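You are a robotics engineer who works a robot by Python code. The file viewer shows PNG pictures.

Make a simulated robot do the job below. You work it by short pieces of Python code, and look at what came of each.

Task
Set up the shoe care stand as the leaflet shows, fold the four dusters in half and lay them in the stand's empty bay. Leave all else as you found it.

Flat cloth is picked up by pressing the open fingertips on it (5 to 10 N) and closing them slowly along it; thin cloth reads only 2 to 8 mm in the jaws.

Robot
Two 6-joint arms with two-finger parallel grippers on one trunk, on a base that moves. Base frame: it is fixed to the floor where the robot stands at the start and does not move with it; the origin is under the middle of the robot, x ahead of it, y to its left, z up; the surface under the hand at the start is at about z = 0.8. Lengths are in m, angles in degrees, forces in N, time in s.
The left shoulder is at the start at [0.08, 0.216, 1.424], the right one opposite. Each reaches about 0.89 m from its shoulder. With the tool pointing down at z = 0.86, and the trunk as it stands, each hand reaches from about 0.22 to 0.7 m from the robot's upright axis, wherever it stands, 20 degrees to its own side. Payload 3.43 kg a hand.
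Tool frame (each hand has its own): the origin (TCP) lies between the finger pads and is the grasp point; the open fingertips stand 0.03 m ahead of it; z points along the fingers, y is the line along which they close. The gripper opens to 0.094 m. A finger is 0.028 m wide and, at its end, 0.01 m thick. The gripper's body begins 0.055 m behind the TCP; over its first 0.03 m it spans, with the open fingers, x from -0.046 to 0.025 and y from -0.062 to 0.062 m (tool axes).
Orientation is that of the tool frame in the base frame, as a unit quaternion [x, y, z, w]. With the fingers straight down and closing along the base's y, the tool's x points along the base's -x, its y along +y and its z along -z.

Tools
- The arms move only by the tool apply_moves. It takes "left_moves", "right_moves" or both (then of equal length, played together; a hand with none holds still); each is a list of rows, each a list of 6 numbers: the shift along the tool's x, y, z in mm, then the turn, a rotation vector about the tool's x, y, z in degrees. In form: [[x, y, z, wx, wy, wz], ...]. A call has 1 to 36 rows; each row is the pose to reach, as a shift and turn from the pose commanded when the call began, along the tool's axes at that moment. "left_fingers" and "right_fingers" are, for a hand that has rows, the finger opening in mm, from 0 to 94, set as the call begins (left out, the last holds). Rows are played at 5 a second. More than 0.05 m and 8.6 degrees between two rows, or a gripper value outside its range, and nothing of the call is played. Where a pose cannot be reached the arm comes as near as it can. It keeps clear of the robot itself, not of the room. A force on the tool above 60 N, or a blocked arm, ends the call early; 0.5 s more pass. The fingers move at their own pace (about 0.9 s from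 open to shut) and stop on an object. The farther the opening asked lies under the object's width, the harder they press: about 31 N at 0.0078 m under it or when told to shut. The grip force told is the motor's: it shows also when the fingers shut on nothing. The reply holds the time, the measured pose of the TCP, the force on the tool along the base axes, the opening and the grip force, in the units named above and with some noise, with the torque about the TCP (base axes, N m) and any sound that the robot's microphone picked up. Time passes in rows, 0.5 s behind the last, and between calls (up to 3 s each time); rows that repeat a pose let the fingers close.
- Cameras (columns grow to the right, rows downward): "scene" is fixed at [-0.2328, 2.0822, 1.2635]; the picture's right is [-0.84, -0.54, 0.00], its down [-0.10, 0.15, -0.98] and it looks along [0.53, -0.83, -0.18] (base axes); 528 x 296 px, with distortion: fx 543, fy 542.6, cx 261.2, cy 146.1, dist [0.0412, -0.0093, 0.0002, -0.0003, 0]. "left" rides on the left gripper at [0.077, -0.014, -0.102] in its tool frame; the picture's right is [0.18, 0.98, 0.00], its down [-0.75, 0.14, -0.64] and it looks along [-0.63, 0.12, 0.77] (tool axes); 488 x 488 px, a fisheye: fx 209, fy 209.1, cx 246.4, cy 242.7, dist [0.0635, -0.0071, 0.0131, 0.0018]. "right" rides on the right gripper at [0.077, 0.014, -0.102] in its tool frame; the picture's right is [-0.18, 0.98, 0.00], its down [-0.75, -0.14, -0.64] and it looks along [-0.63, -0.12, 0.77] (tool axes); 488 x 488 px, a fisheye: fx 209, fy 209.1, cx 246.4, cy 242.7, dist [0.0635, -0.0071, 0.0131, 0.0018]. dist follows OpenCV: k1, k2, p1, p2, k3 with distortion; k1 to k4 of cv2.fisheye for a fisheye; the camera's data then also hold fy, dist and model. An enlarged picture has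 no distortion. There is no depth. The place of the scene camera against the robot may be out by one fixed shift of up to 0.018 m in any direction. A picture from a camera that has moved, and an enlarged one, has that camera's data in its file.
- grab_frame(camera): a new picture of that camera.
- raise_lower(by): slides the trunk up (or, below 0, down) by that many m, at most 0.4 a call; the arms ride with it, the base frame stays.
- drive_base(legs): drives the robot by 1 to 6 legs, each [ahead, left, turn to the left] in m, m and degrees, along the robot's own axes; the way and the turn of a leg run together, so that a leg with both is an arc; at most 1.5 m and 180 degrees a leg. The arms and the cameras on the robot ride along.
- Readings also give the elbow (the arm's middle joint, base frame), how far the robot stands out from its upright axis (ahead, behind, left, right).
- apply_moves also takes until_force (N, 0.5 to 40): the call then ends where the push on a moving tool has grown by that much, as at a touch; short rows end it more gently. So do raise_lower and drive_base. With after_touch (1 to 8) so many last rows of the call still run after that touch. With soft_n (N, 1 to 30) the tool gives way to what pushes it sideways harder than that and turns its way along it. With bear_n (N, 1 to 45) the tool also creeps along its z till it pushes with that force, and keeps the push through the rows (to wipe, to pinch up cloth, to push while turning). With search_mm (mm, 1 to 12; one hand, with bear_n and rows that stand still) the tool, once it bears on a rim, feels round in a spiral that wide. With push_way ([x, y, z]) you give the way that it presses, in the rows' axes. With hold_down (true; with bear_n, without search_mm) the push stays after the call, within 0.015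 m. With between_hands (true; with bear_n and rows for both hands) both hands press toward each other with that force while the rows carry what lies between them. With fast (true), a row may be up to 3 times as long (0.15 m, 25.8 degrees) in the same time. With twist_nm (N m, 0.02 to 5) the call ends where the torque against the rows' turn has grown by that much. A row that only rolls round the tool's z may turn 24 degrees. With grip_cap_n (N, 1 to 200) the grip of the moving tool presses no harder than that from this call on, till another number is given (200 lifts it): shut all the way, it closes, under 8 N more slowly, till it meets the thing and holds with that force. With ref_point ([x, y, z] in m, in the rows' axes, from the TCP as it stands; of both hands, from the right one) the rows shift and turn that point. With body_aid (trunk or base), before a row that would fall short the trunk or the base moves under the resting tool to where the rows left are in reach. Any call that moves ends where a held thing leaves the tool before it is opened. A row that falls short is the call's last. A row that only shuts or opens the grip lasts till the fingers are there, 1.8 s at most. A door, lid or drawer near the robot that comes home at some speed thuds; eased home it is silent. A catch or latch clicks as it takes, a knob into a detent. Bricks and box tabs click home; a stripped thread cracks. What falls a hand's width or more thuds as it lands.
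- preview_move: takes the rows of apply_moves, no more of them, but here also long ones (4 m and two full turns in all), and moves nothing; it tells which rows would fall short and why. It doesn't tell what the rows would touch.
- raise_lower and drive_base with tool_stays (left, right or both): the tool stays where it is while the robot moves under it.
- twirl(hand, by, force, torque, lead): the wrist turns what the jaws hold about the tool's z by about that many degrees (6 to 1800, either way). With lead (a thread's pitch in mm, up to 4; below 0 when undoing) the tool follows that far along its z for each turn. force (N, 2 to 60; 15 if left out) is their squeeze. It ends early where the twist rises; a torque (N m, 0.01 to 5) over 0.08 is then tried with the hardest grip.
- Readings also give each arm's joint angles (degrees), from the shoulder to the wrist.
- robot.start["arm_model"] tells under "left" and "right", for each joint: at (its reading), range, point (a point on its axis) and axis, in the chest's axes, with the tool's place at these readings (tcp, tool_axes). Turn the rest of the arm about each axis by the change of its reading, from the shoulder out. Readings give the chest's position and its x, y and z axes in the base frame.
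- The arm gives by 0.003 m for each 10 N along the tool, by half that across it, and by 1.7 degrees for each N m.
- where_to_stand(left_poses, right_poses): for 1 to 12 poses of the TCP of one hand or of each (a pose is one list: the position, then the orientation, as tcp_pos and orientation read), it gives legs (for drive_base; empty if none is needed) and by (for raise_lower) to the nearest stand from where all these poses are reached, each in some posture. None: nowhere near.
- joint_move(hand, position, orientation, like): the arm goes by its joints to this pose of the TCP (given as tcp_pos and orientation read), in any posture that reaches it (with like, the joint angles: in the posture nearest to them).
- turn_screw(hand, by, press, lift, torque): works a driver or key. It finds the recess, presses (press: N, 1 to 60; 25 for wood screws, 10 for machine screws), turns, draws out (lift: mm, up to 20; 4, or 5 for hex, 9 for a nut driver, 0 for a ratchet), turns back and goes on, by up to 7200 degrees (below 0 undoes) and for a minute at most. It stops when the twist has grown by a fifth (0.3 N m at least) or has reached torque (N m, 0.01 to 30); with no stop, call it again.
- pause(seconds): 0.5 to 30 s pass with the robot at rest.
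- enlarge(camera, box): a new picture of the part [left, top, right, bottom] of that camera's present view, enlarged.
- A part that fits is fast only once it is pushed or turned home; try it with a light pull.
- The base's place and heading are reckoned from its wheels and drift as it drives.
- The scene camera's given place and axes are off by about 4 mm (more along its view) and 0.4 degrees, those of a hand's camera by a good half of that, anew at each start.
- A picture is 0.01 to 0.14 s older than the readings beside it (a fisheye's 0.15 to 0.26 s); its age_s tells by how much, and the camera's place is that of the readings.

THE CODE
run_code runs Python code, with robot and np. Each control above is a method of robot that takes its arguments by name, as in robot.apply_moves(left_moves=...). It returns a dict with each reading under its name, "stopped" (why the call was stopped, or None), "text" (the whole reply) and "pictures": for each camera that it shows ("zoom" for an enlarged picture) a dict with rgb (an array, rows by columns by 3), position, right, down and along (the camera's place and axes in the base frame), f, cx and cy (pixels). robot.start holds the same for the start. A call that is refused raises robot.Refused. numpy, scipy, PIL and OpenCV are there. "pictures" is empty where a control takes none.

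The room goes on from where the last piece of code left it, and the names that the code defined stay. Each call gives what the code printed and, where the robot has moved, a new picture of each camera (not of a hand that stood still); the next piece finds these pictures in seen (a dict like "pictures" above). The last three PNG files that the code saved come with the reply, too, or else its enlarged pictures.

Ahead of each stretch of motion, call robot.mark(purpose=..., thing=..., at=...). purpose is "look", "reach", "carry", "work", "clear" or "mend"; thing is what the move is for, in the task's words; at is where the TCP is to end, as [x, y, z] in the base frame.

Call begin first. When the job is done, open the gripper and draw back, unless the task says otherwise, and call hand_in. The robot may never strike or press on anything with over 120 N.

Request:
begin()

```text
The code runs in /workdir/runs/start0.
time: 0.0
left_tcp_pos: [0.4449, 0.4574, 0.9769]
left_orientation: [0.0, 1.0, 0.0, 0.0]
left_contact_force: [0.0, 0.0, 0.0]
left_torque: [0.0, 0.0, 0.0]
left_opening: 0.0941
left_gripper_force: 0.0
left_joint angles: [33.5, 15.6, 0.0, 98.9, 0.0, -114.4, -33.5]
left_elbow: [0.191, 0.289, 1.085]
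right_tcp_pos: [0.49, 0.0311, 0.9441]
right_orientation: [0.0, 1.0, 0.0, -0.001]
right_contact_force: [0.0, 0.0, 0.0]
right_torque: [0.0, 0.0, 0.0]
right_opening: 0.0941
right_gripper_force: 0.0
right_joint angles: [-31.0, 20.8, 0.0, 85.2, 0.0, -106.0, 31.1]
right_elbow: [0.22, -0.132, 1.098]
trunk travel left (down, up): [-0.755, 0.085]
robot x, y, heading: [0.0019, -0.0039, 0.0]
stands out: [0.54, 0.33, 0.52, 0.31]
chest position: [0.0003, 0.0001, 1.4235]
chest axes: [[1.0, 0.0, -0.0002], [0.0, 1.0, -0.0001], [0.0002, 0.0001, 1.0]]
at 0 s; pictures: scene, right, left
```

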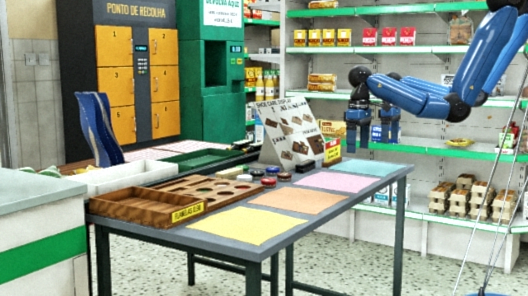

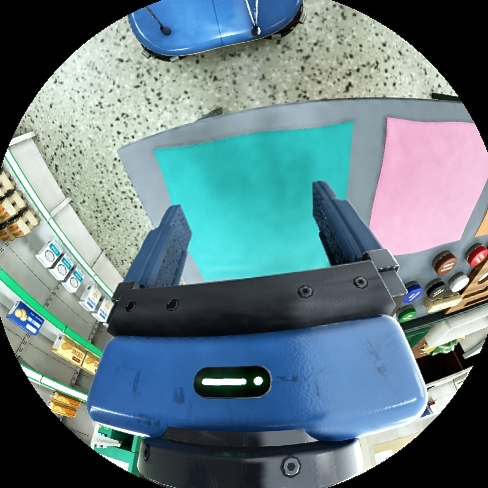

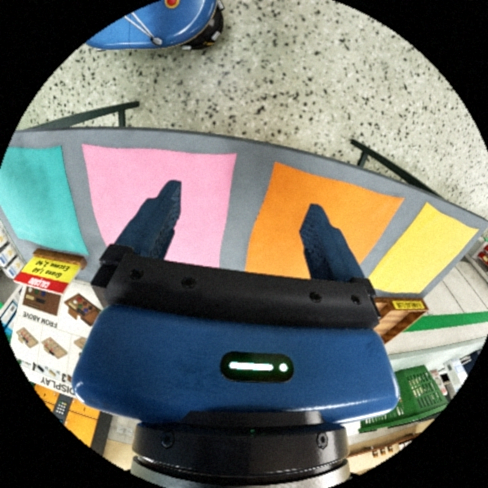

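```python
import numpy as np, cv2
from PIL import Image
print(robot.start.keys())
print(robot.start['arm_model'])
print({k:(v.keys()) for k,v in robot.start['pictures'].items()})
for k,v in robot.start['pictures'].items():
    print(k,{a:b for a,b in v.items() if a!='rgb'})
r=robot.enlarge(camera='scene',box=[245,90,345,180])
print(r['text'])
r=robot.enlarge(camera='scene',box=[80,150,250,240])
r=robot.enlarge(camera='scene',box=[200,140,320,200])
```

```text
dict_keys(['stopped', 'text', 'time', 'left_tcp_pos', 'left_orientation', 'left_contact_force', 'left_torque', 'left_opening', 'left_gripper_force', 'left_joint angles', 'left_elbow', 'right_tcp_pos', 'right_orientation', 'right_contact_force', 'right_torque', 'right_opening', 'right_gripper_force', 'right_joint angles', 'right_elbow', 'trunk travel left (down, up)', 'robot x, y, heading', 'stands out', 'chest position', 'chest axes', 'pictures', 'arm_model'])
{'left': {'at': [33.53, 15.6, 0.0, 98.85, 0.0, -114.45, -33.53], 'range': [[-107.0, 107.0], [-66.0, 124.0], [0.0, 0.0], [2.0, 147.0], [-164.0, 164.0], [-115.0, 115.0], [-172.0, 172.0]], 'point': [[0.0797, 0.2155, 0.1021], [0.0797, 0.2155, 0.0002], [0.1041, 0.2316, -0.1045], [0.1907, 0.289, -0.3389], [0.2806, 0.3486, -0.3305], [0.4444, 0.4572, -0.2411], [0.4445, 0.4572, -0.3111]], 'axis': [[-0.0002, -0.0001, 1.0], [0.5524, -0.8336, 0.0], [0.0, 0.0, 0.0], [0.5524, -0.8336, 0.0], [-0.7588, -0.5028, -0.4141], [0.5523, -0.8336, 0.0001], [-0.0002, 0.0, 1.0]], 'slides': [False, False, False, False, False, False, False], 'tcp': [0.4445, 0.4572, -0.4461], 'tool_axes': [[-1.0, 0.0001, -0.0002], [0.0001, 1.0, 0.0], [0.0002, 0.0, -1.0]]}, 'right': {'at': [-31.04, 20.75, 0.0, 85.17, 0.0, -105.98, 31.06], 'range': [[-107.0, 107.0], [-66.0, 124.0], [0.0, 0.0], [2.0, 147.0],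 [-164.0, 164.0], [-115.0, 115.0], [-172.0, 172.0]], 'point': [[0.0797, -0.2158, 0.1021], [0.0797, -0.2158, 0.0002], [0.1127, -0.1959, -0.1015], [0.2194, -0.1317, -0.3256], [0.3119, -0.0761, -0.3333], [0.4898, 0.031, -0.274], [0.4897, 0.031, -0.344]], 'axis': [[0.0002, 0.0001, -1.0], [0.5157, -0.8568, 0.0], [0.0, 0.0, 0.0], [0.5157, -0.8568, 0.0], [0.8239, 0.4959, 0.2745], [0.5157, -0.8568, -0.0001], [-0.0008, -0.0004, -1.0]], 'slides': [False, False, False, False, False, False, False], 'tcp': [0.4896, 0.0309, -0.479], 'tool_axes': [[-1.0, 0.0004, 0.0008], [0.0004, 1.0, -0.0004], [-0.0008, -0.0004, -1.0]]}}
{'scene': dict_keys(['position', 'right', 'down', 'along', 'f', 'cx', 'cy', 'fy', 'dist', 'model', 'age_s', 'rgb']), 'right': dict_keys(['position', 'right', 'down', 'along', 'f', 'cx', 'cy', 'fy', 'dist', 'model', 'age_s', 'rgb']), 'left': dict_keys(['position', 'right', 'down', 'along', 'f', 'cx', 'cy', 'fy', 'dist', 'model', 'age_s', 'rgb'])}
scene {'position': array([-0.2328,  2.0822,  1.2635]), 'right': array([-0.8404, -0.542 ,  0.    ]), 'down': array([-0.0954,  0.148 , -0.9844]), 'along': array([ 0.5336, -0.8272, -0.1761]), 'f': 543.0, 'cx': 261.2, 'cy': 146.1, 'fy': 542.6, 'dist': array([ 0.0412, -0.0093,  0.0002, -0.0003,  0.    ]), 'model': 'radial', 'age_s': 0.08}
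right {'position': array([0.413 , 0.0458, 1.0459]), 'right': array([ 0.1844,  0.9828, -0.0016]), 'down': array([ 0.7539, -0.1404,  0.6418]), 'along': array([ 0.6306, -0.1196, -0.7669]), 'f': 209.0, 'cx': 246.4, 'cy': 242.7, 'fy': 209.1, 'dist': array([ 0.0635, -0.0071,  0.0131,  0.0018]), 'model': 'fisheye', 'age_s': 0.214}
left {'position': array([0.3671, 0.4438, 1.0788]), 'right': array([-0.1841,  0.9829, -0.0011]), 'down': array([0.7534, 0.1418, 0.642 ]), 'along': array([ 0.6313,  0.1174, -0.7666]), 'f': 209.0, 'cx': 246.4, 'cy': 242.7, 'fy': 209.1, 'dist': array([ 0.0635, -0.0071,  0.0131,  0.0018]), 'model': 'fisheye', 'age_s': 0.219}
3.29 times; it has an f, cx and cy of its own
at 0 s; pictures: 002_zoom.png, 003_zoom.png, 004_zoom.png
```

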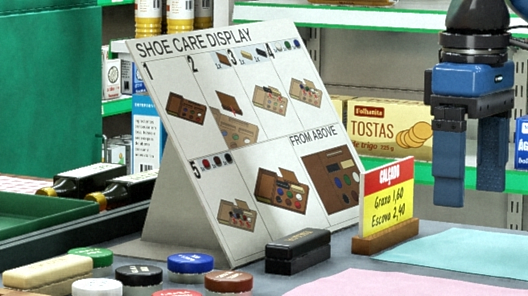

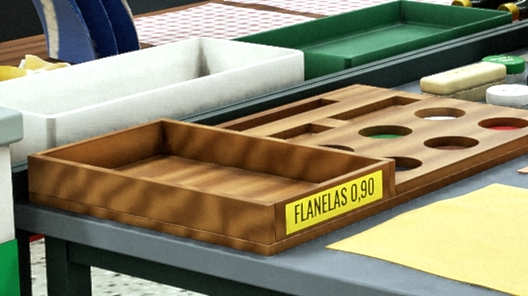

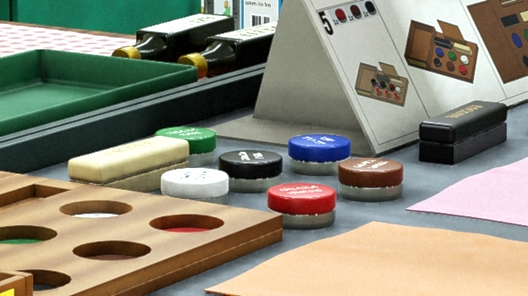

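```python
def sv(r,name,scale=1):
    im=r['pictures']['zoom']['rgb'] if 'pictures' in r else r
    im=Image.fromarray(np.asarray(im).astype(np.uint8))
    if scale!=1: im=im.resize((int(im.width*scale),int(im.height*scale)),Image.LANCZOS)
    im.save(name)
r=robot.enlarge(camera='scene',box=[250,95,338,145]); sv(r,'a.png',2); print(r['text'])
r=robot.enlarge(camera='scene',box=[255,125,343,175]); sv(r,'b.png',2)
r=robot.enlarge(camera='left',box=[0,270,130,400]); sv(r,'c.png',2); print(r['text'])
```

```text
5.91 times; it has an f, cx and cy of its own
1.17 times; it has an f, cx and cy of its own
at 0 s; pictures: a.png, b.png, c.png
```

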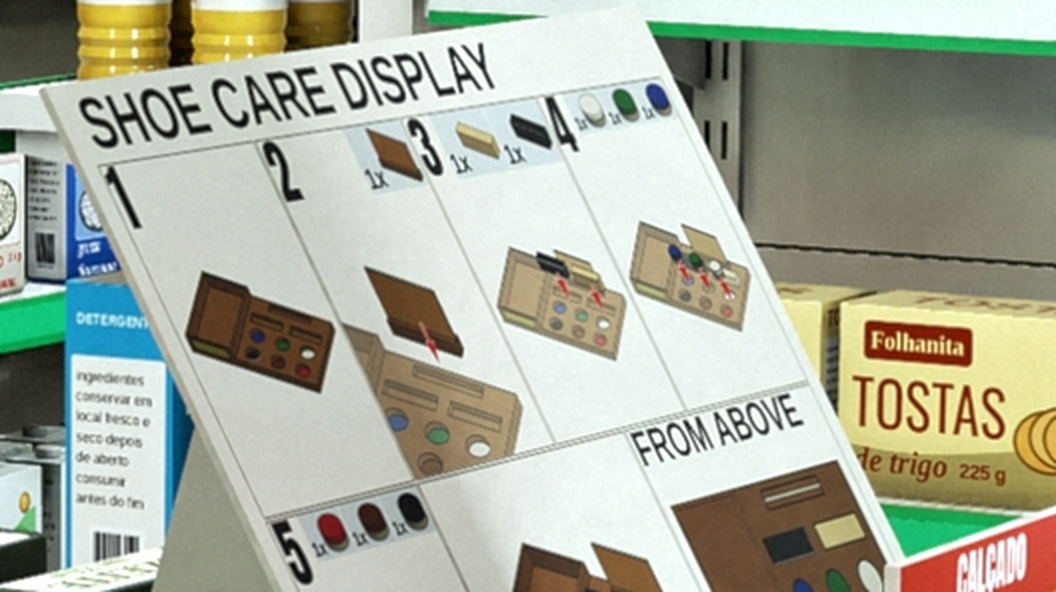

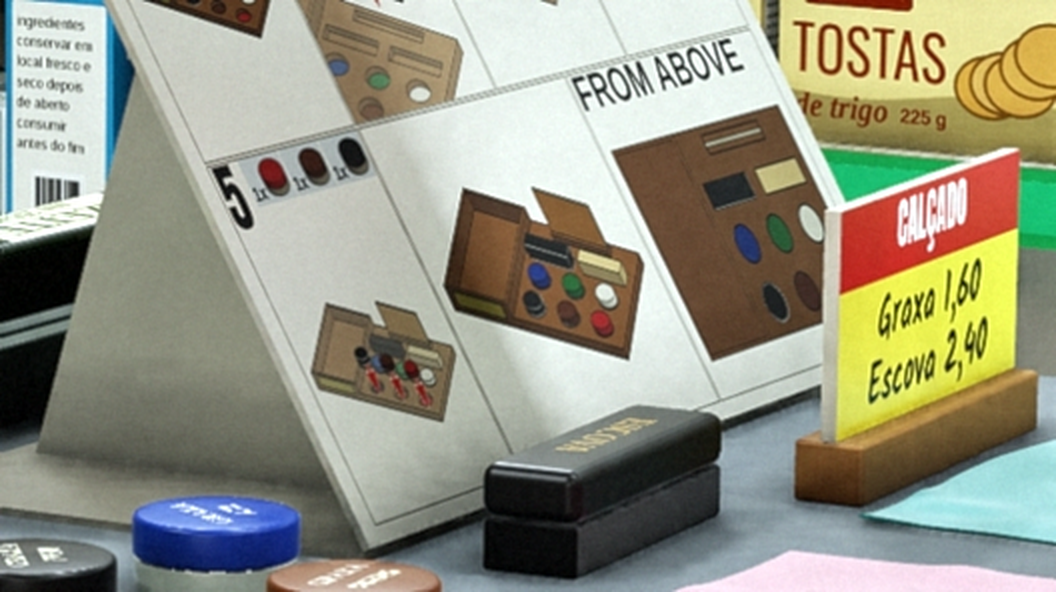

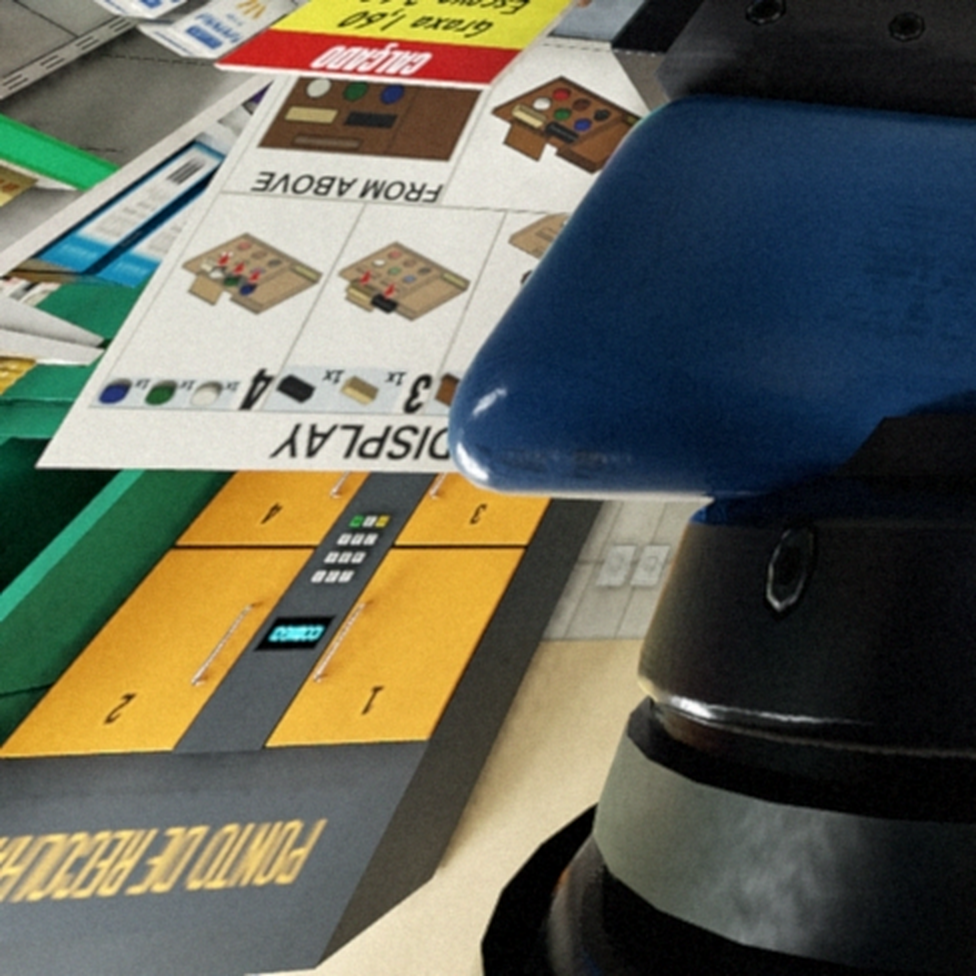

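```python
from scipy.spatial.transform import Rotation as Rot
def camR(p): return np.array([p['right'],p['down'],p['along']],float)
def project(p,P):
    P=np.asarray(P,float); sh=P.shape[:-1]; P=P.reshape(-1,3)
    c=(P-np.asarray(p['position']))@camR(p).T
    fx=p['f']; fy=p.get('fy',fx); m=p.get('model',None); d=p.get('dist',None)
    if m=='fisheye':
        r=np.hypot(c[:,0],c[:,1]); th=np.arctan2(r,c[:,2])
        td=th*(1+d[0]*th**2+d[1]*th**4+d[2]*th**6+d[3]*th**8)
        s=td/np.maximum(r,1e-9); u=fx*c[:,0]*s+p['cx']; v=fy*c[:,1]*s+p['cy']
        bad=th>1.5
    else:
        x=c[:,0]/c[:,2]; y=c[:,1]/c[:,2]
        if d is not None and m is not None:
            r2=x*x+y*y; k=1+d[0]*r2+d[1]*r2**2+d[4]*r2**3
            x,y=x*k+2*d[2]*x*y+d[3]*(r2+2*x*x), y*k+d[2]*(r2+2*y*y)+2*d[3]*x*y
        u=fx*x+p['cx']; v=fy*y+p['cy']; bad=c[:,2]<=0
    u=np.where(bad,-1e4,u); v=np.where(bad,-1e4,v)
    return np.stack([u,v],-1).reshape(sh+(2,))
def ray(p,uv):
    u,v=uv; fx=p['f']; fy=p.get('fy',fx); m=p.get('model',None); d=p.get('dist',None)
    x=(u-p['cx'])/fx; y=(v-p['cy'])/fy
    if m=='fisheye':
        td=np.hypot(x,y); th=td
        for i in range(30):
            f=th*(1+d[0]*th**2+d[1]*th**4+d[2]*th**6+d[3]*th**8)-td
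            df=1+3*d[0]*th**2+5*d[1]*th**4+7*d[2]*th**6+9*d[3]*th**8
            th-=f/df
        s=np.sin(th)/max(td,1e-9); c=np.array([x*s,y*s,np.cos(th)])
    else:
        if d is not None and m is not None:
            x0,y0=x,y
            for i in range(20):
                r2=x*x+y*y; k=1+d[0]*r2+d[1]*r2**2+d[4]*r2**3
                x=(x0-2*d[2]*x*y-d[3]*(r2+2*x*x))/k; y=(y0-d[2]*(r2+2*y*y)-2*d[3]*x*y)/k
        c=np.array([x,y,1.]); c/=np.linalg.norm(c)
    return c@camR(p)
def hit(p,uv,z):
    r=ray(p,uv); o=np.asarray(p['position']); return o+r*(z-o[2])/r[2]
def tri(obs):
    A=np.zeros((3,3)); b=np.zeros(3)
    for p,uv in obs:
        r=ray(p,uv); M=np.eye(3)-np.outer(r,r); A+=M; b+=M@np.asarray(p['position'])
    X=np.linalg.solve(A,b)
    res=[np.linalg.norm(np.cross(X-np.asarray(p['position']),ray(p,uv))) for p,uv in obs]
    return X,np.round(res,4)
def ortho(p,z,xr,yr,res=0.001,grid=0.05,name=None):
    # top view: up = +x, left = +y
    xs=np.arange(xr[1],xr[0],-res); ys=np.arange(yr[1],yr[0],-res)
    X,Y=np.meshgrid(xs,ys,indexing='ij')
    uv=project(p,np.stack([X,Y,np.full_like(X,z)],-1)).astype(np.float32)
    im=cv2.remap(np.ascontiguousarray(p['rgb']).astype(np.uint8),uv[...,0],uv[...,1],cv2.INTER_CUBIC)
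    if grid:
        ov=im.copy()
        for x in np.arange(np.ceil(xr[0]/grid-1e-6)*grid,xr[1],grid):
            r=int(round((xr[1]-x)/res)); cv2.line(ov,(0,r),(im.shape[1],r),(255,255,255),1); cv2.putText(im,'%.2f'%x,(2,r-2),0,0.4,(255,0,0),1);cv2.putText(ov,'%.2f'%x,(2,r-2),0,0.4,(255,0,0),1)
        for y in np.arange(np.ceil(yr[0]/grid-1e-6)*grid,yr[1],grid):
            c=int(round((yr[1]-y)/res)); cv2.line(ov,(c,0),(c,im.shape[0]),(255,255,255),1); cv2.putText(im,'%.2f'%y,(c+2,12),0,0.4,(255,0,0),1);cv2.putText(ov,'%.2f'%y,(c+2,12),0,0.4,(255,0,0),1)
        im=cv2.addWeighted(im,0.7,ov,0.3,0)
    if name: Image.fromarray(im).save(name)
    return im
P0=robot.start['pictures']
a=ortho(P0['scene'],0.8,(0.2,1.0),(-0.2,1.3),0.00125,0.1,'a.png')
a=ortho(P0['left'],0.8,(0.2,1.0),(-0.2,1.3),0.00125,0.1,'b.png')
a=ortho(P0['right'],0.8,(0.2,1.0),(-0.2,1.3),0.00125,0.1,'c.png')
```

```text
at 0 s; pictures: a.png, b.png, c.png
```

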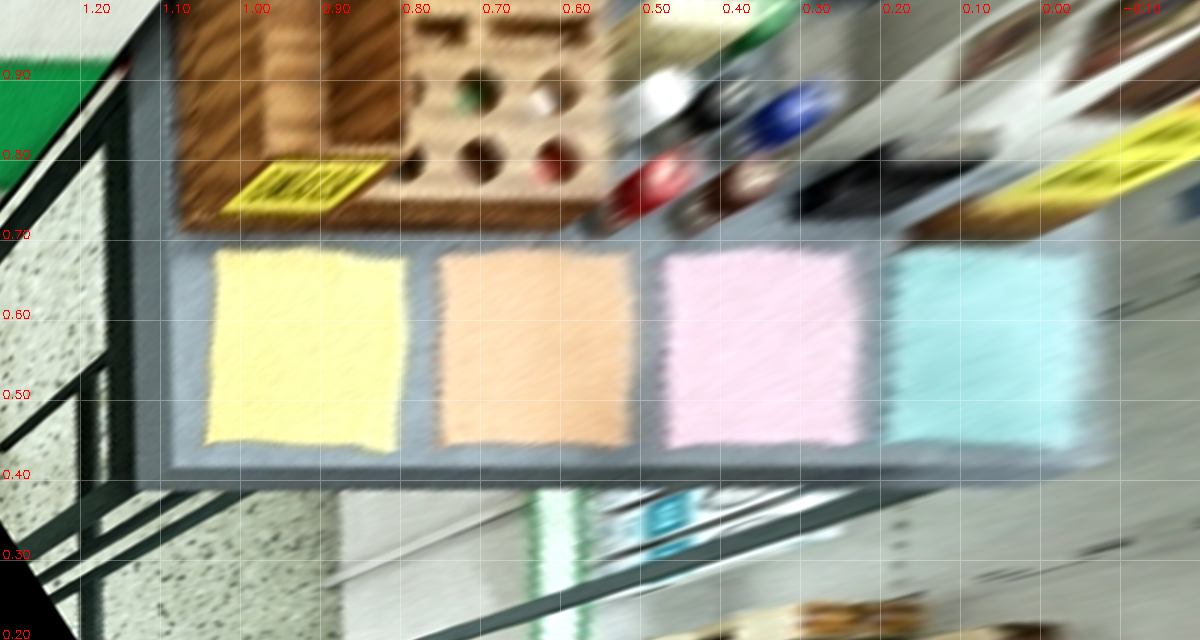

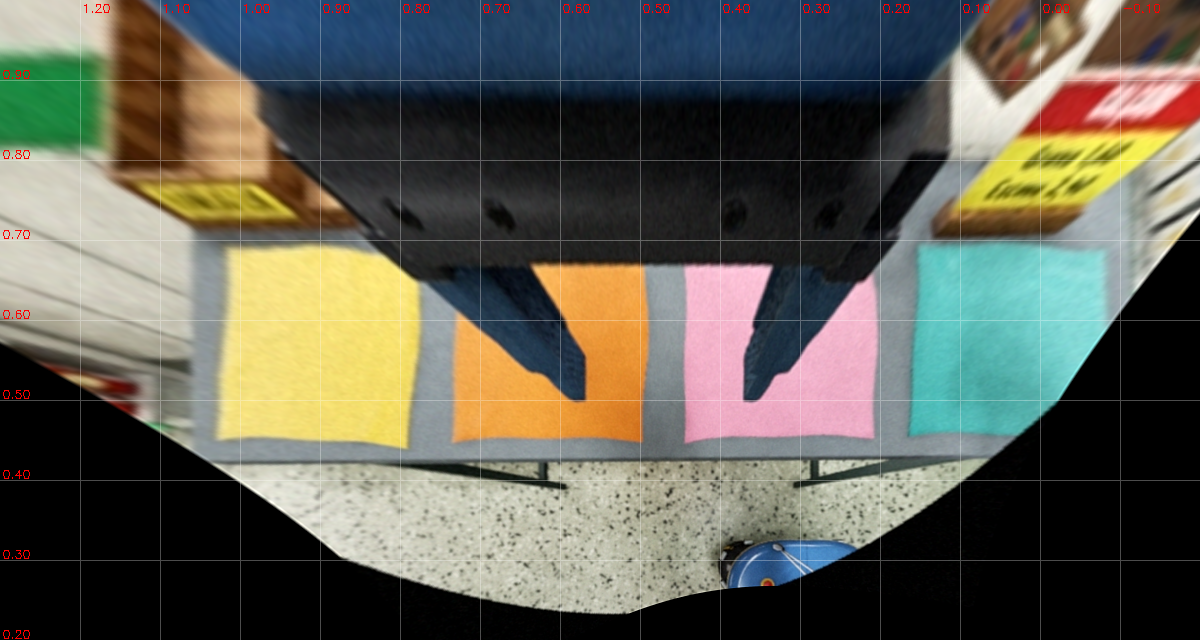

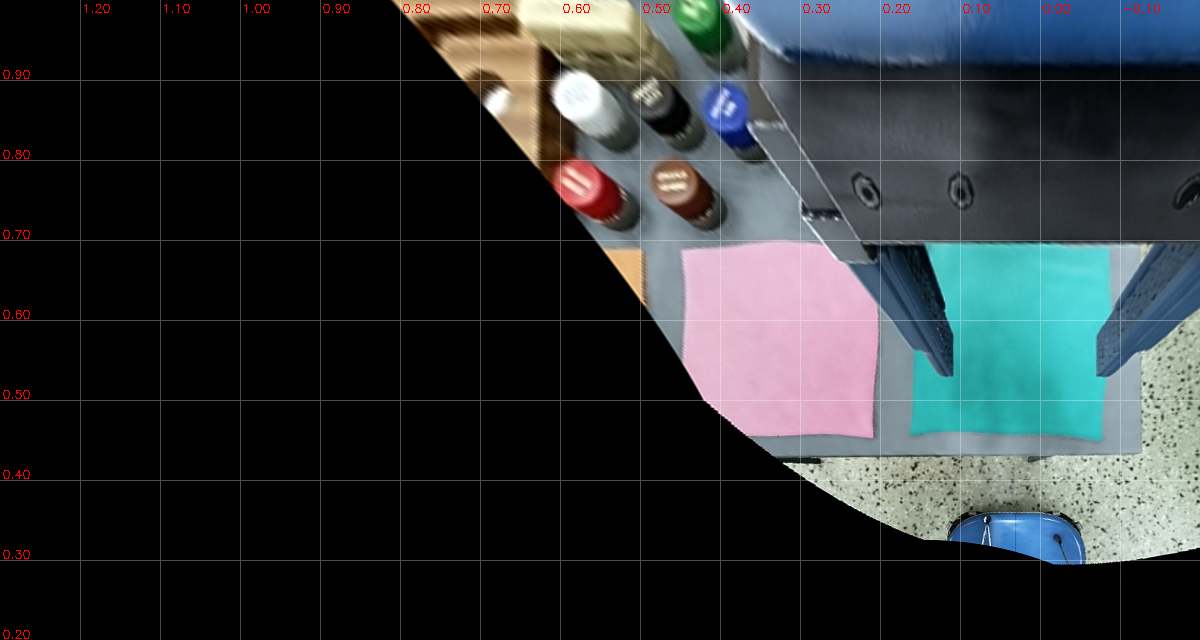

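```python
def zoom(cam,box,name=None,scale=2):
    r=robot.enlarge(camera=cam,box=[int(b) for b in box]); p=r['pictures']['zoom']
    if name: sv(r,name,scale)
    return p
z1=zoom('scene',[80,175,168,225],'a.png')
z2=zoom('scene',[130,180,218,230],'b.png')
z3=zoom('scene',[160,165,248,215],'c.png')
for z in (z1,z2,z3): print({a:b for a,b in z.items() if a!='rgb'}, z['rgb'].shape)
```

```text
{'position': array([-0.2328,  2.0822,  1.2635]), 'right': array([-0.8404, -0.542 ,  0.    ]), 'down': array([-0.0954,  0.148 , -0.9844]), 'along': array([ 0.5336, -0.8272, -0.1761]), 'f': 3216.7, 'cx': 1073.5, 'cy': -170.6, 'age_s': 0.08} (296, 528, 3)
{'position': array([-0.2328,  2.0822,  1.2635]), 'right': array([-0.8404, -0.542 ,  0.    ]), 'down': array([-0.0954,  0.148 , -0.9844]), 'along': array([ 0.5336, -0.8272, -0.1761]), 'f': 3211.4, 'cx': 778.5, 'cy': -200.0, 'age_s': 0.08} (296, 528, 3)
{'position': array([-0.2328,  2.0822,  1.2635]), 'right': array([-0.8404, -0.542 ,  0.    ]), 'down': array([-0.0954,  0.148 , -0.9844]), 'along': array([ 0.5336, -0.8272, -0.1761]), 'f': 3216.7, 'cx': 602.3, 'cy': -112.1, 'age_s': 0.08} (296, 528, 3)
at 0 s; pictures: a.png, b.png, c.png
```

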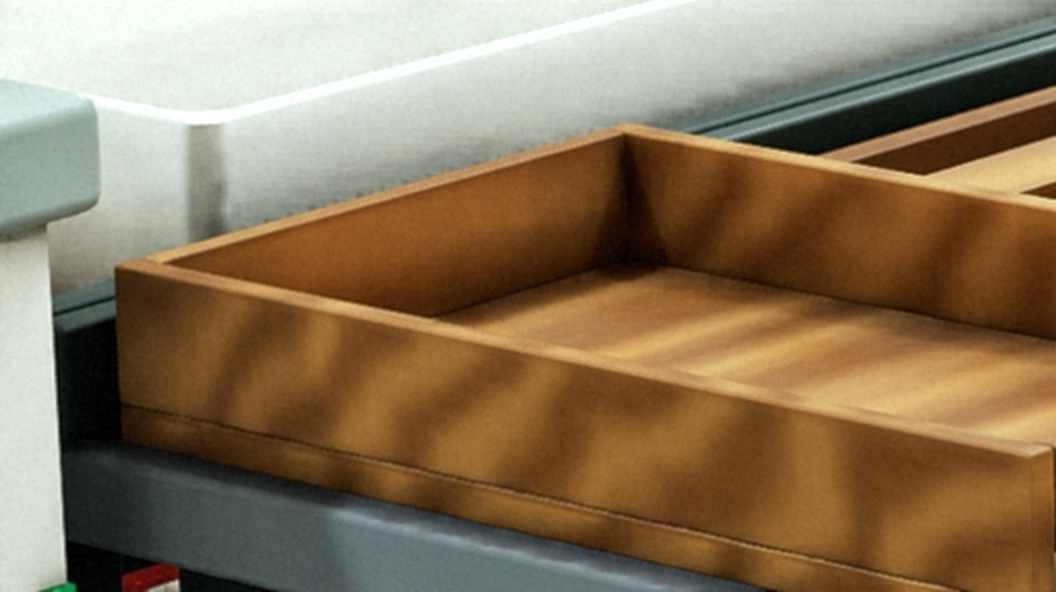

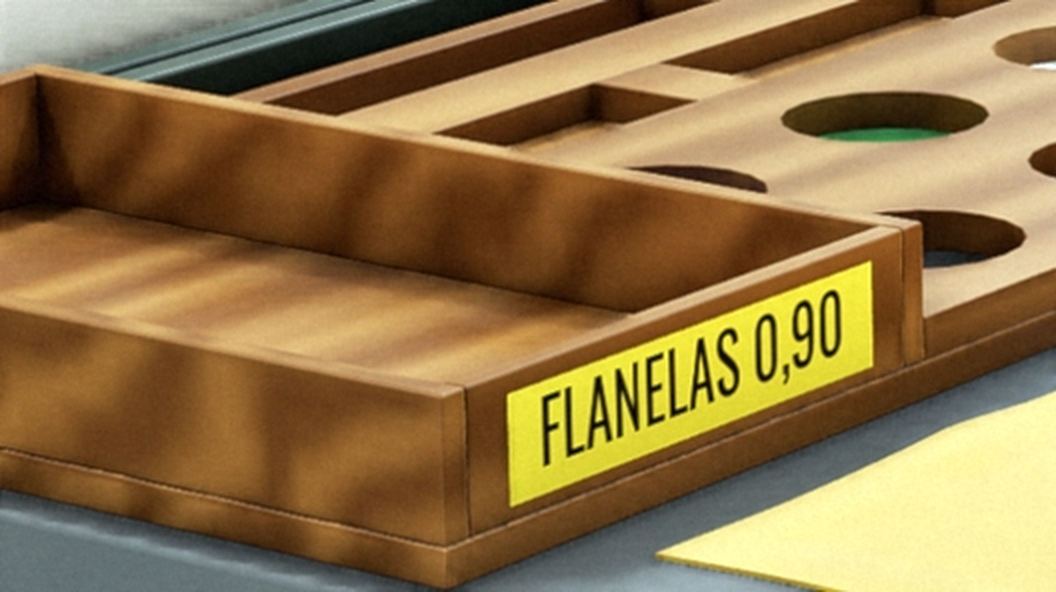

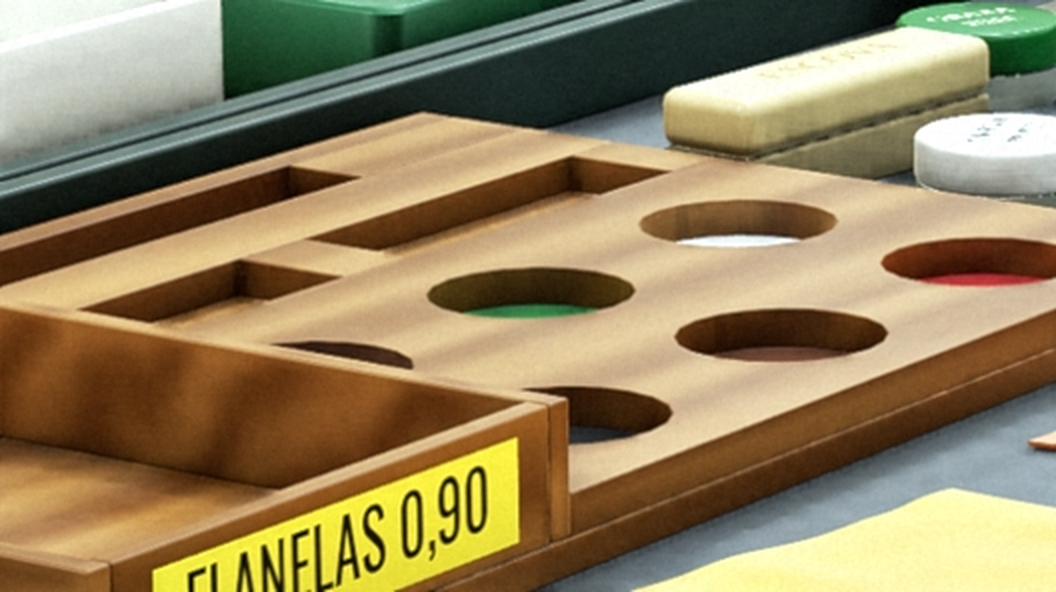

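```python
z4=zoom('right',[385,235,488,338],'a.png')
z5=zoom('left',[0,225,110,335],'b.png')
z6=zoom('scene',[210,150,298,200],'c.png')
```

```text
at 0 s; pictures: a.png, b.png, c.png
```

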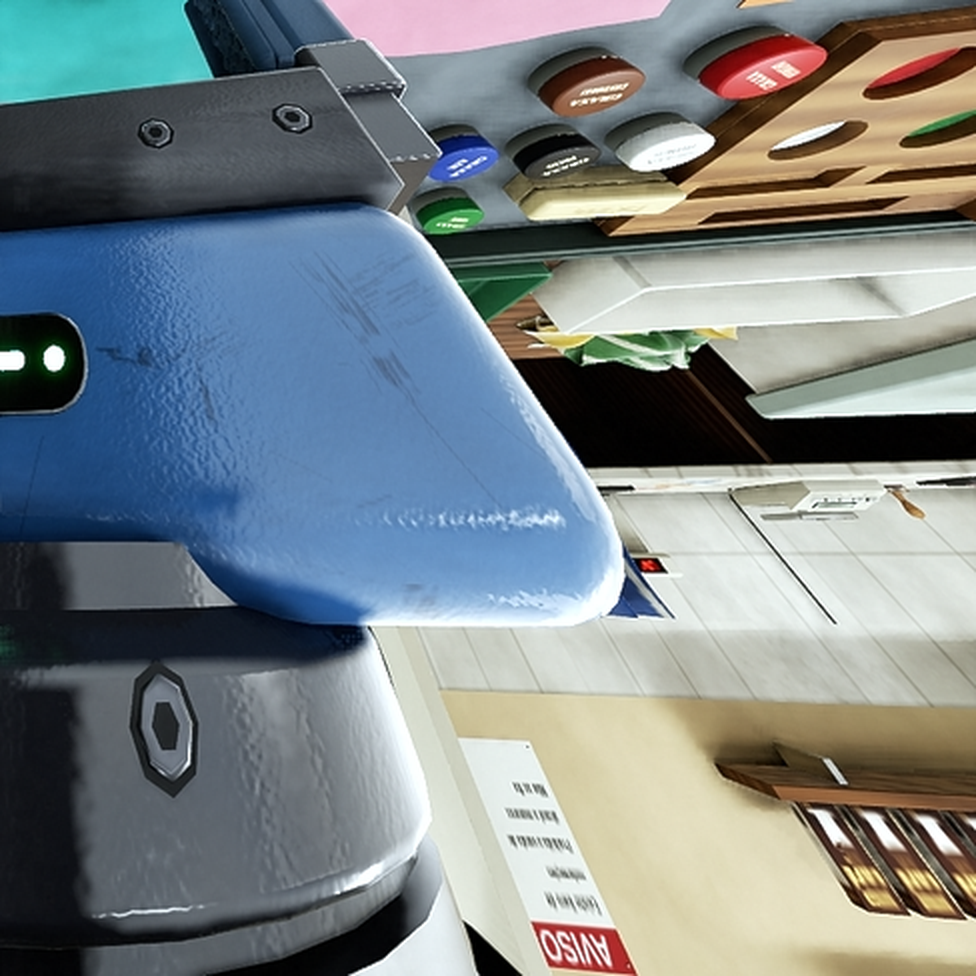

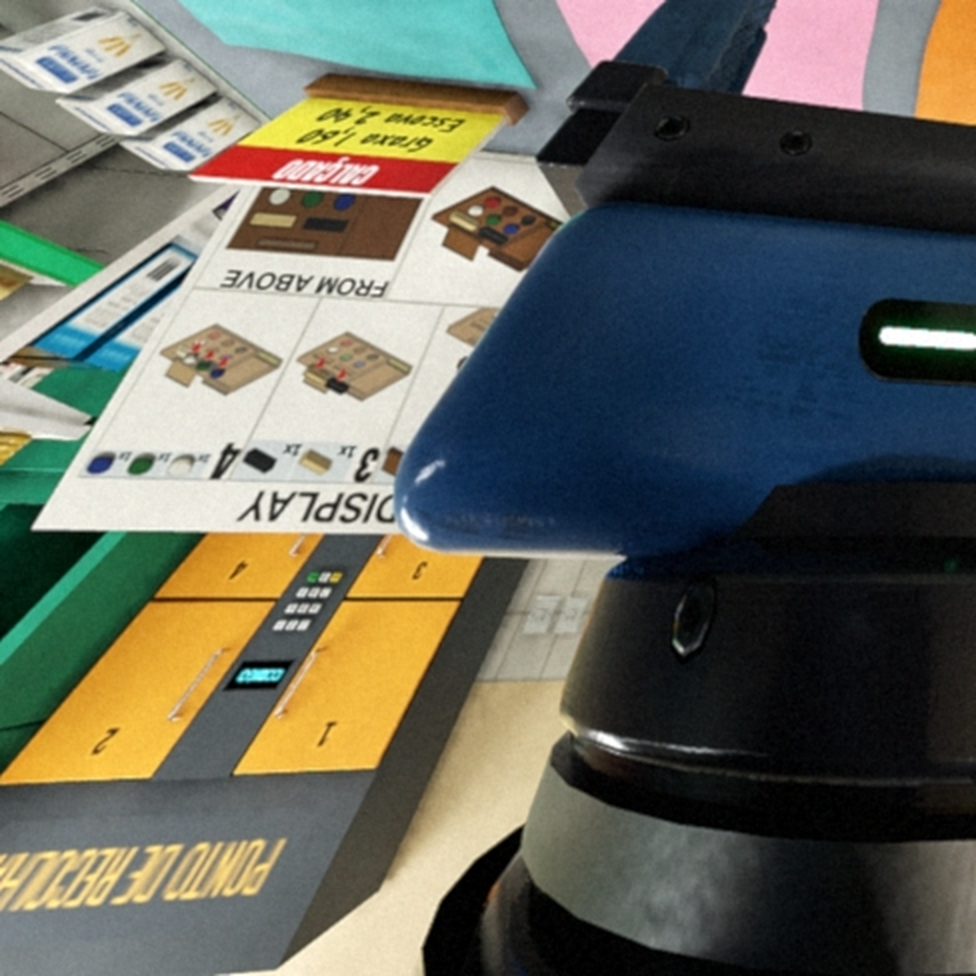

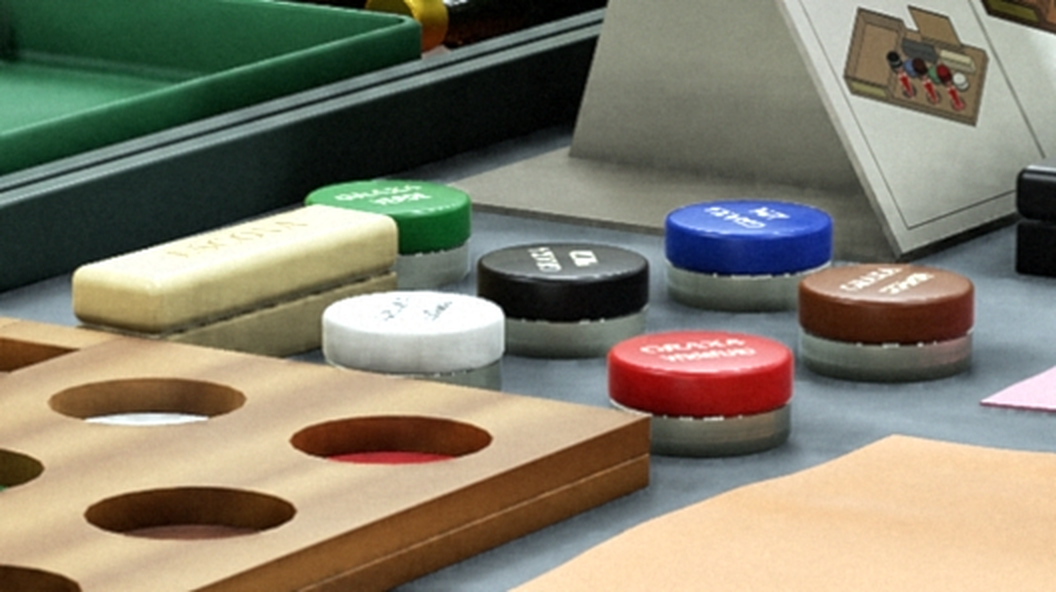

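```python
z7=zoom('scene',[340,0,528,296],'a.png',3)
z8=zoom('scene',[60,150,420,296],'b.png',2)
z9=zoom('right',[110,0,330,110],'c.png',2)
print(z7['rgb'].shape)
```

```text
(296, 528, 3)
at 0 s; pictures: a.png, b.png, c.png
```

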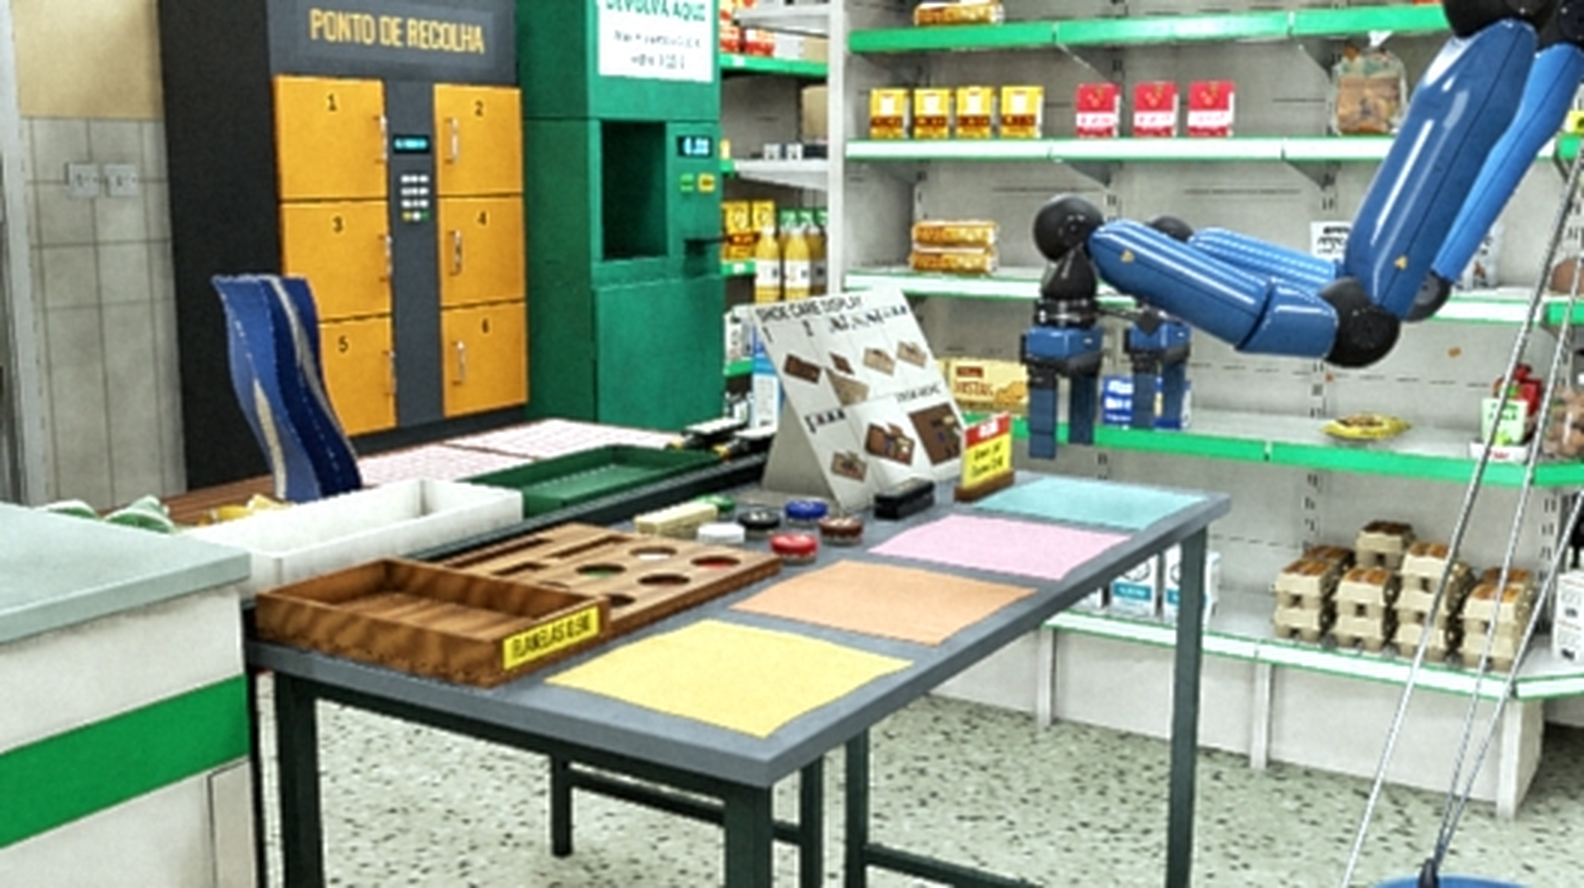

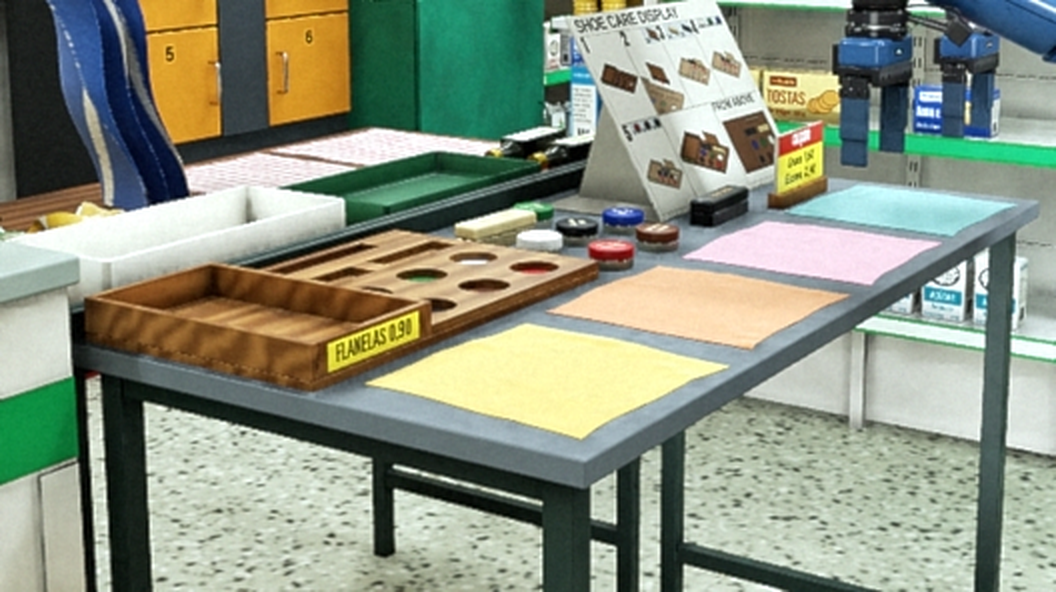

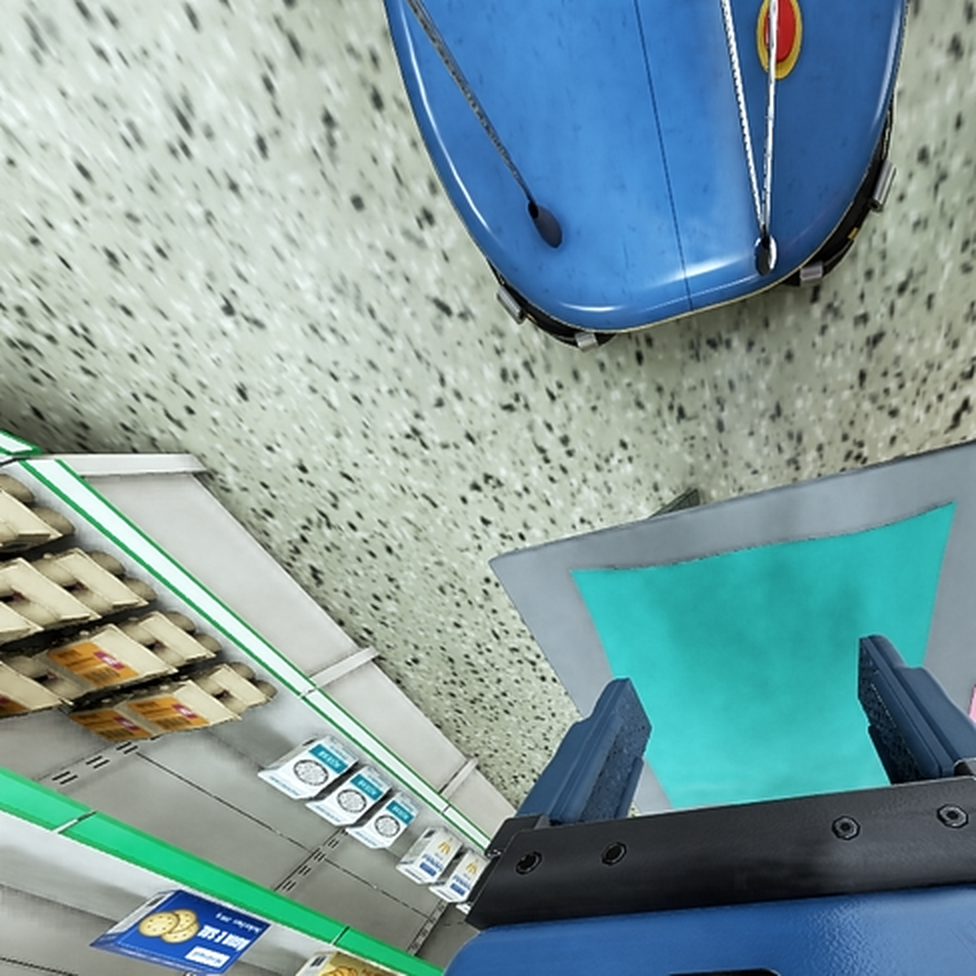

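```python
for a in [(545,230),(765,258)]:
    print(tri([(z9,(a[0]/2,a[1]/2)),(z7,(1432/3,870/3))]))
for z in (0.1,0.2,0.3):
    print(z,[hit(z9,(u/2,v/2),z).round(3) for u,v in [(545,230),(765,258),(690,312),(586,345),(500,300),(812,280),(890,185),(390,0),(905,10)]])
# rods at planes y
for uv in [(1345,888),(1480,480),(1584,165),(1432,870),(1560,380),(1584,500)]:
    r=ray(z7,(uv[0]/3,uv[1]/3)); o=z7['position']
    print(uv,[(o+r*(y-o[1])/r[1]).round(3) for y in (0.12,0,-0.12)])
```

```text
(array([ 0.1479255 , -0.16504231,  0.28834514]), array([0.0042, 0.0041]))
(array([0.17399689, 0.08458987, 0.37511947]), array([0.0728, 0.0728]))
0.1 [array([ 0.087, -0.215,  0.1  ]), array([0.178, 0.124, 0.1  ]), array([ 0.21 , -0.012,  0.1  ]), array([ 0.212, -0.209,  0.1  ]), array([ 0.137, -0.33 ,  0.1  ]), array([0.215, 0.199, 0.1  ]), array([0.148, 0.32 , 0.1  ]), array([-0.105, -0.317,  0.1  ]), array([0.022, 0.329, 0.1  ])]
0.2 [array([ 0.122, -0.188,  0.2  ]), array([0.203, 0.116, 0.2  ]), array([ 0.232, -0.006,  0.2  ]), array([ 0.233, -0.182,  0.2  ]), array([ 0.166, -0.29 ,  0.2  ]), array([0.236, 0.182, 0.2  ]), array([0.176, 0.291, 0.2  ]), array([-0.051, -0.278,  0.2  ]), array([0.064, 0.299, 0.2  ])]
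0.3 [array([ 0.156, -0.16 ,  0.3  ]), array([0.228, 0.108, 0.3  ]), array([ 0.253, -0.   ,  0.3  ]), array([ 0.255, -0.155,  0.3  ]), array([ 0.195, -0.25 ,  0.3  ]), array([0.257, 0.166, 0.3  ]), array([0.204, 0.262, 0.3  ]), array([ 0.004, -0.24 ,  0.3  ]), array([0.105, 0.269, 0.3  ])]
(1345, 888) [array([0.194, 0.12 , 0.366]), array([0.22 , 0.   , 0.311]), array([ 0.247, -0.12 ,  0.256])]
(1480, 480) [array([0.077, 0.12 , 0.89 ]), array([0.096, 0.   , 0.868]), array([ 0.115, -0.12 ,  0.845])]
(1584, 165) [array([-0.002,  0.12 ,  1.243]), array([0.012, 0.   , 1.242]), array([ 0.026, -0.12 ,  1.241])]
(1432, 870) [array([0.096, 0.12 , 0.414]), array([0.116, 0.   , 0.362]), array([ 0.137, -0.12 ,  0.31 ])]
(1560, 380) [array([0.003, 0.12 , 1.011]), array([0.018, 0.   , 0.995]), array([ 0.032, -0.12 ,  0.98 ])]
(1584, 500) [array([-0.031,  0.12 ,  0.88 ]), array([-0.018,  0.   ,  0.856]), array([-0.006, -0.12 ,  0.833])]
at 0 s; pictures: none, as the robot has not moved
```

```python
def ortho_multi(cam,z,xr,yr,res=0.0005,grid=0.05,name=None,p0=None,margin=4):
    # zoom on the region, then rectify
    p0=p0 or robot.grab_frame(camera=cam)['pictures'][cam]
    pts=np.array([[x,y,z] for x in np.linspace(*xr,5) for y in np.linspace(*yr,5)])
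    uv=project(p0,pts); H,W=p0['rgb'].shape[:2]
    uv=uv[(uv[:,0]>-1000)]
    box=[max(0,uv[:,0].min()-margin),max(0,uv[:,1].min()-margin),min(W,uv[:,0].max()+margin),min(H,uv[:,1].max()+margin)]
    p=zoom(cam,box)
    return p,ortho(p,z,xr,yr,res,grid,name)
corn={'Yn+':(0.451,1.03),'Yn-':(0.44,0.79),'Yf+':(0.69,1.016),'Yf-':(0.685,0.775),'On+':(0.447,0.735),'On-':(0.447,0.497),'Of+':(0.685,0.735),'Of-':(0.688,0.497),
      'Pn+':(0.447,0.445),'Pn-':(0.454,0.208),'Pf+':(0.688,0.448),'Pf-':(0.69,0.21),'Tn+':(0.457,0.162),'Tn-':(0.45,-0.078),'Tf+':(0.696,0.153),'Tf-':(0.69,-0.085)}
Z={}
def tiles(cam,keys,name,half=0.03,res=0.0003):
    ims=[]
    for k in keys:
        x,y=corn[k]
        p,im=ortho_multi(cam,0.8,(x-half,x+half),(y-half,y+half),res,0.01,None,P0[cam])
        im=im[:200,:200].copy(); cv2.putText(im,k,(80,110),0,0.5,(0,0,0),1)
        Z[cam,k]=p; ims.append(im)
    while len(ims)%4: ims.append(np.zeros_like(ims[0]))
    Image.fromarray(np.vstack([np.hstack(ims[i:i+4]) for i in range(0,len(ims),4)])).save(name)
tiles('scene',list(corn),'a.png')
tiles('left',['Yn+','Yn-','Yf+','On+','On-','Pn+','Pn-','Tn+','Tf+','Tf-'],'b.png')
tiles('right',['Of-','Pn-','Pf+','Tn+','Tn-'],'c.png')
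```

```text
at 0 s; pictures: a.png, b.png, c.png
```

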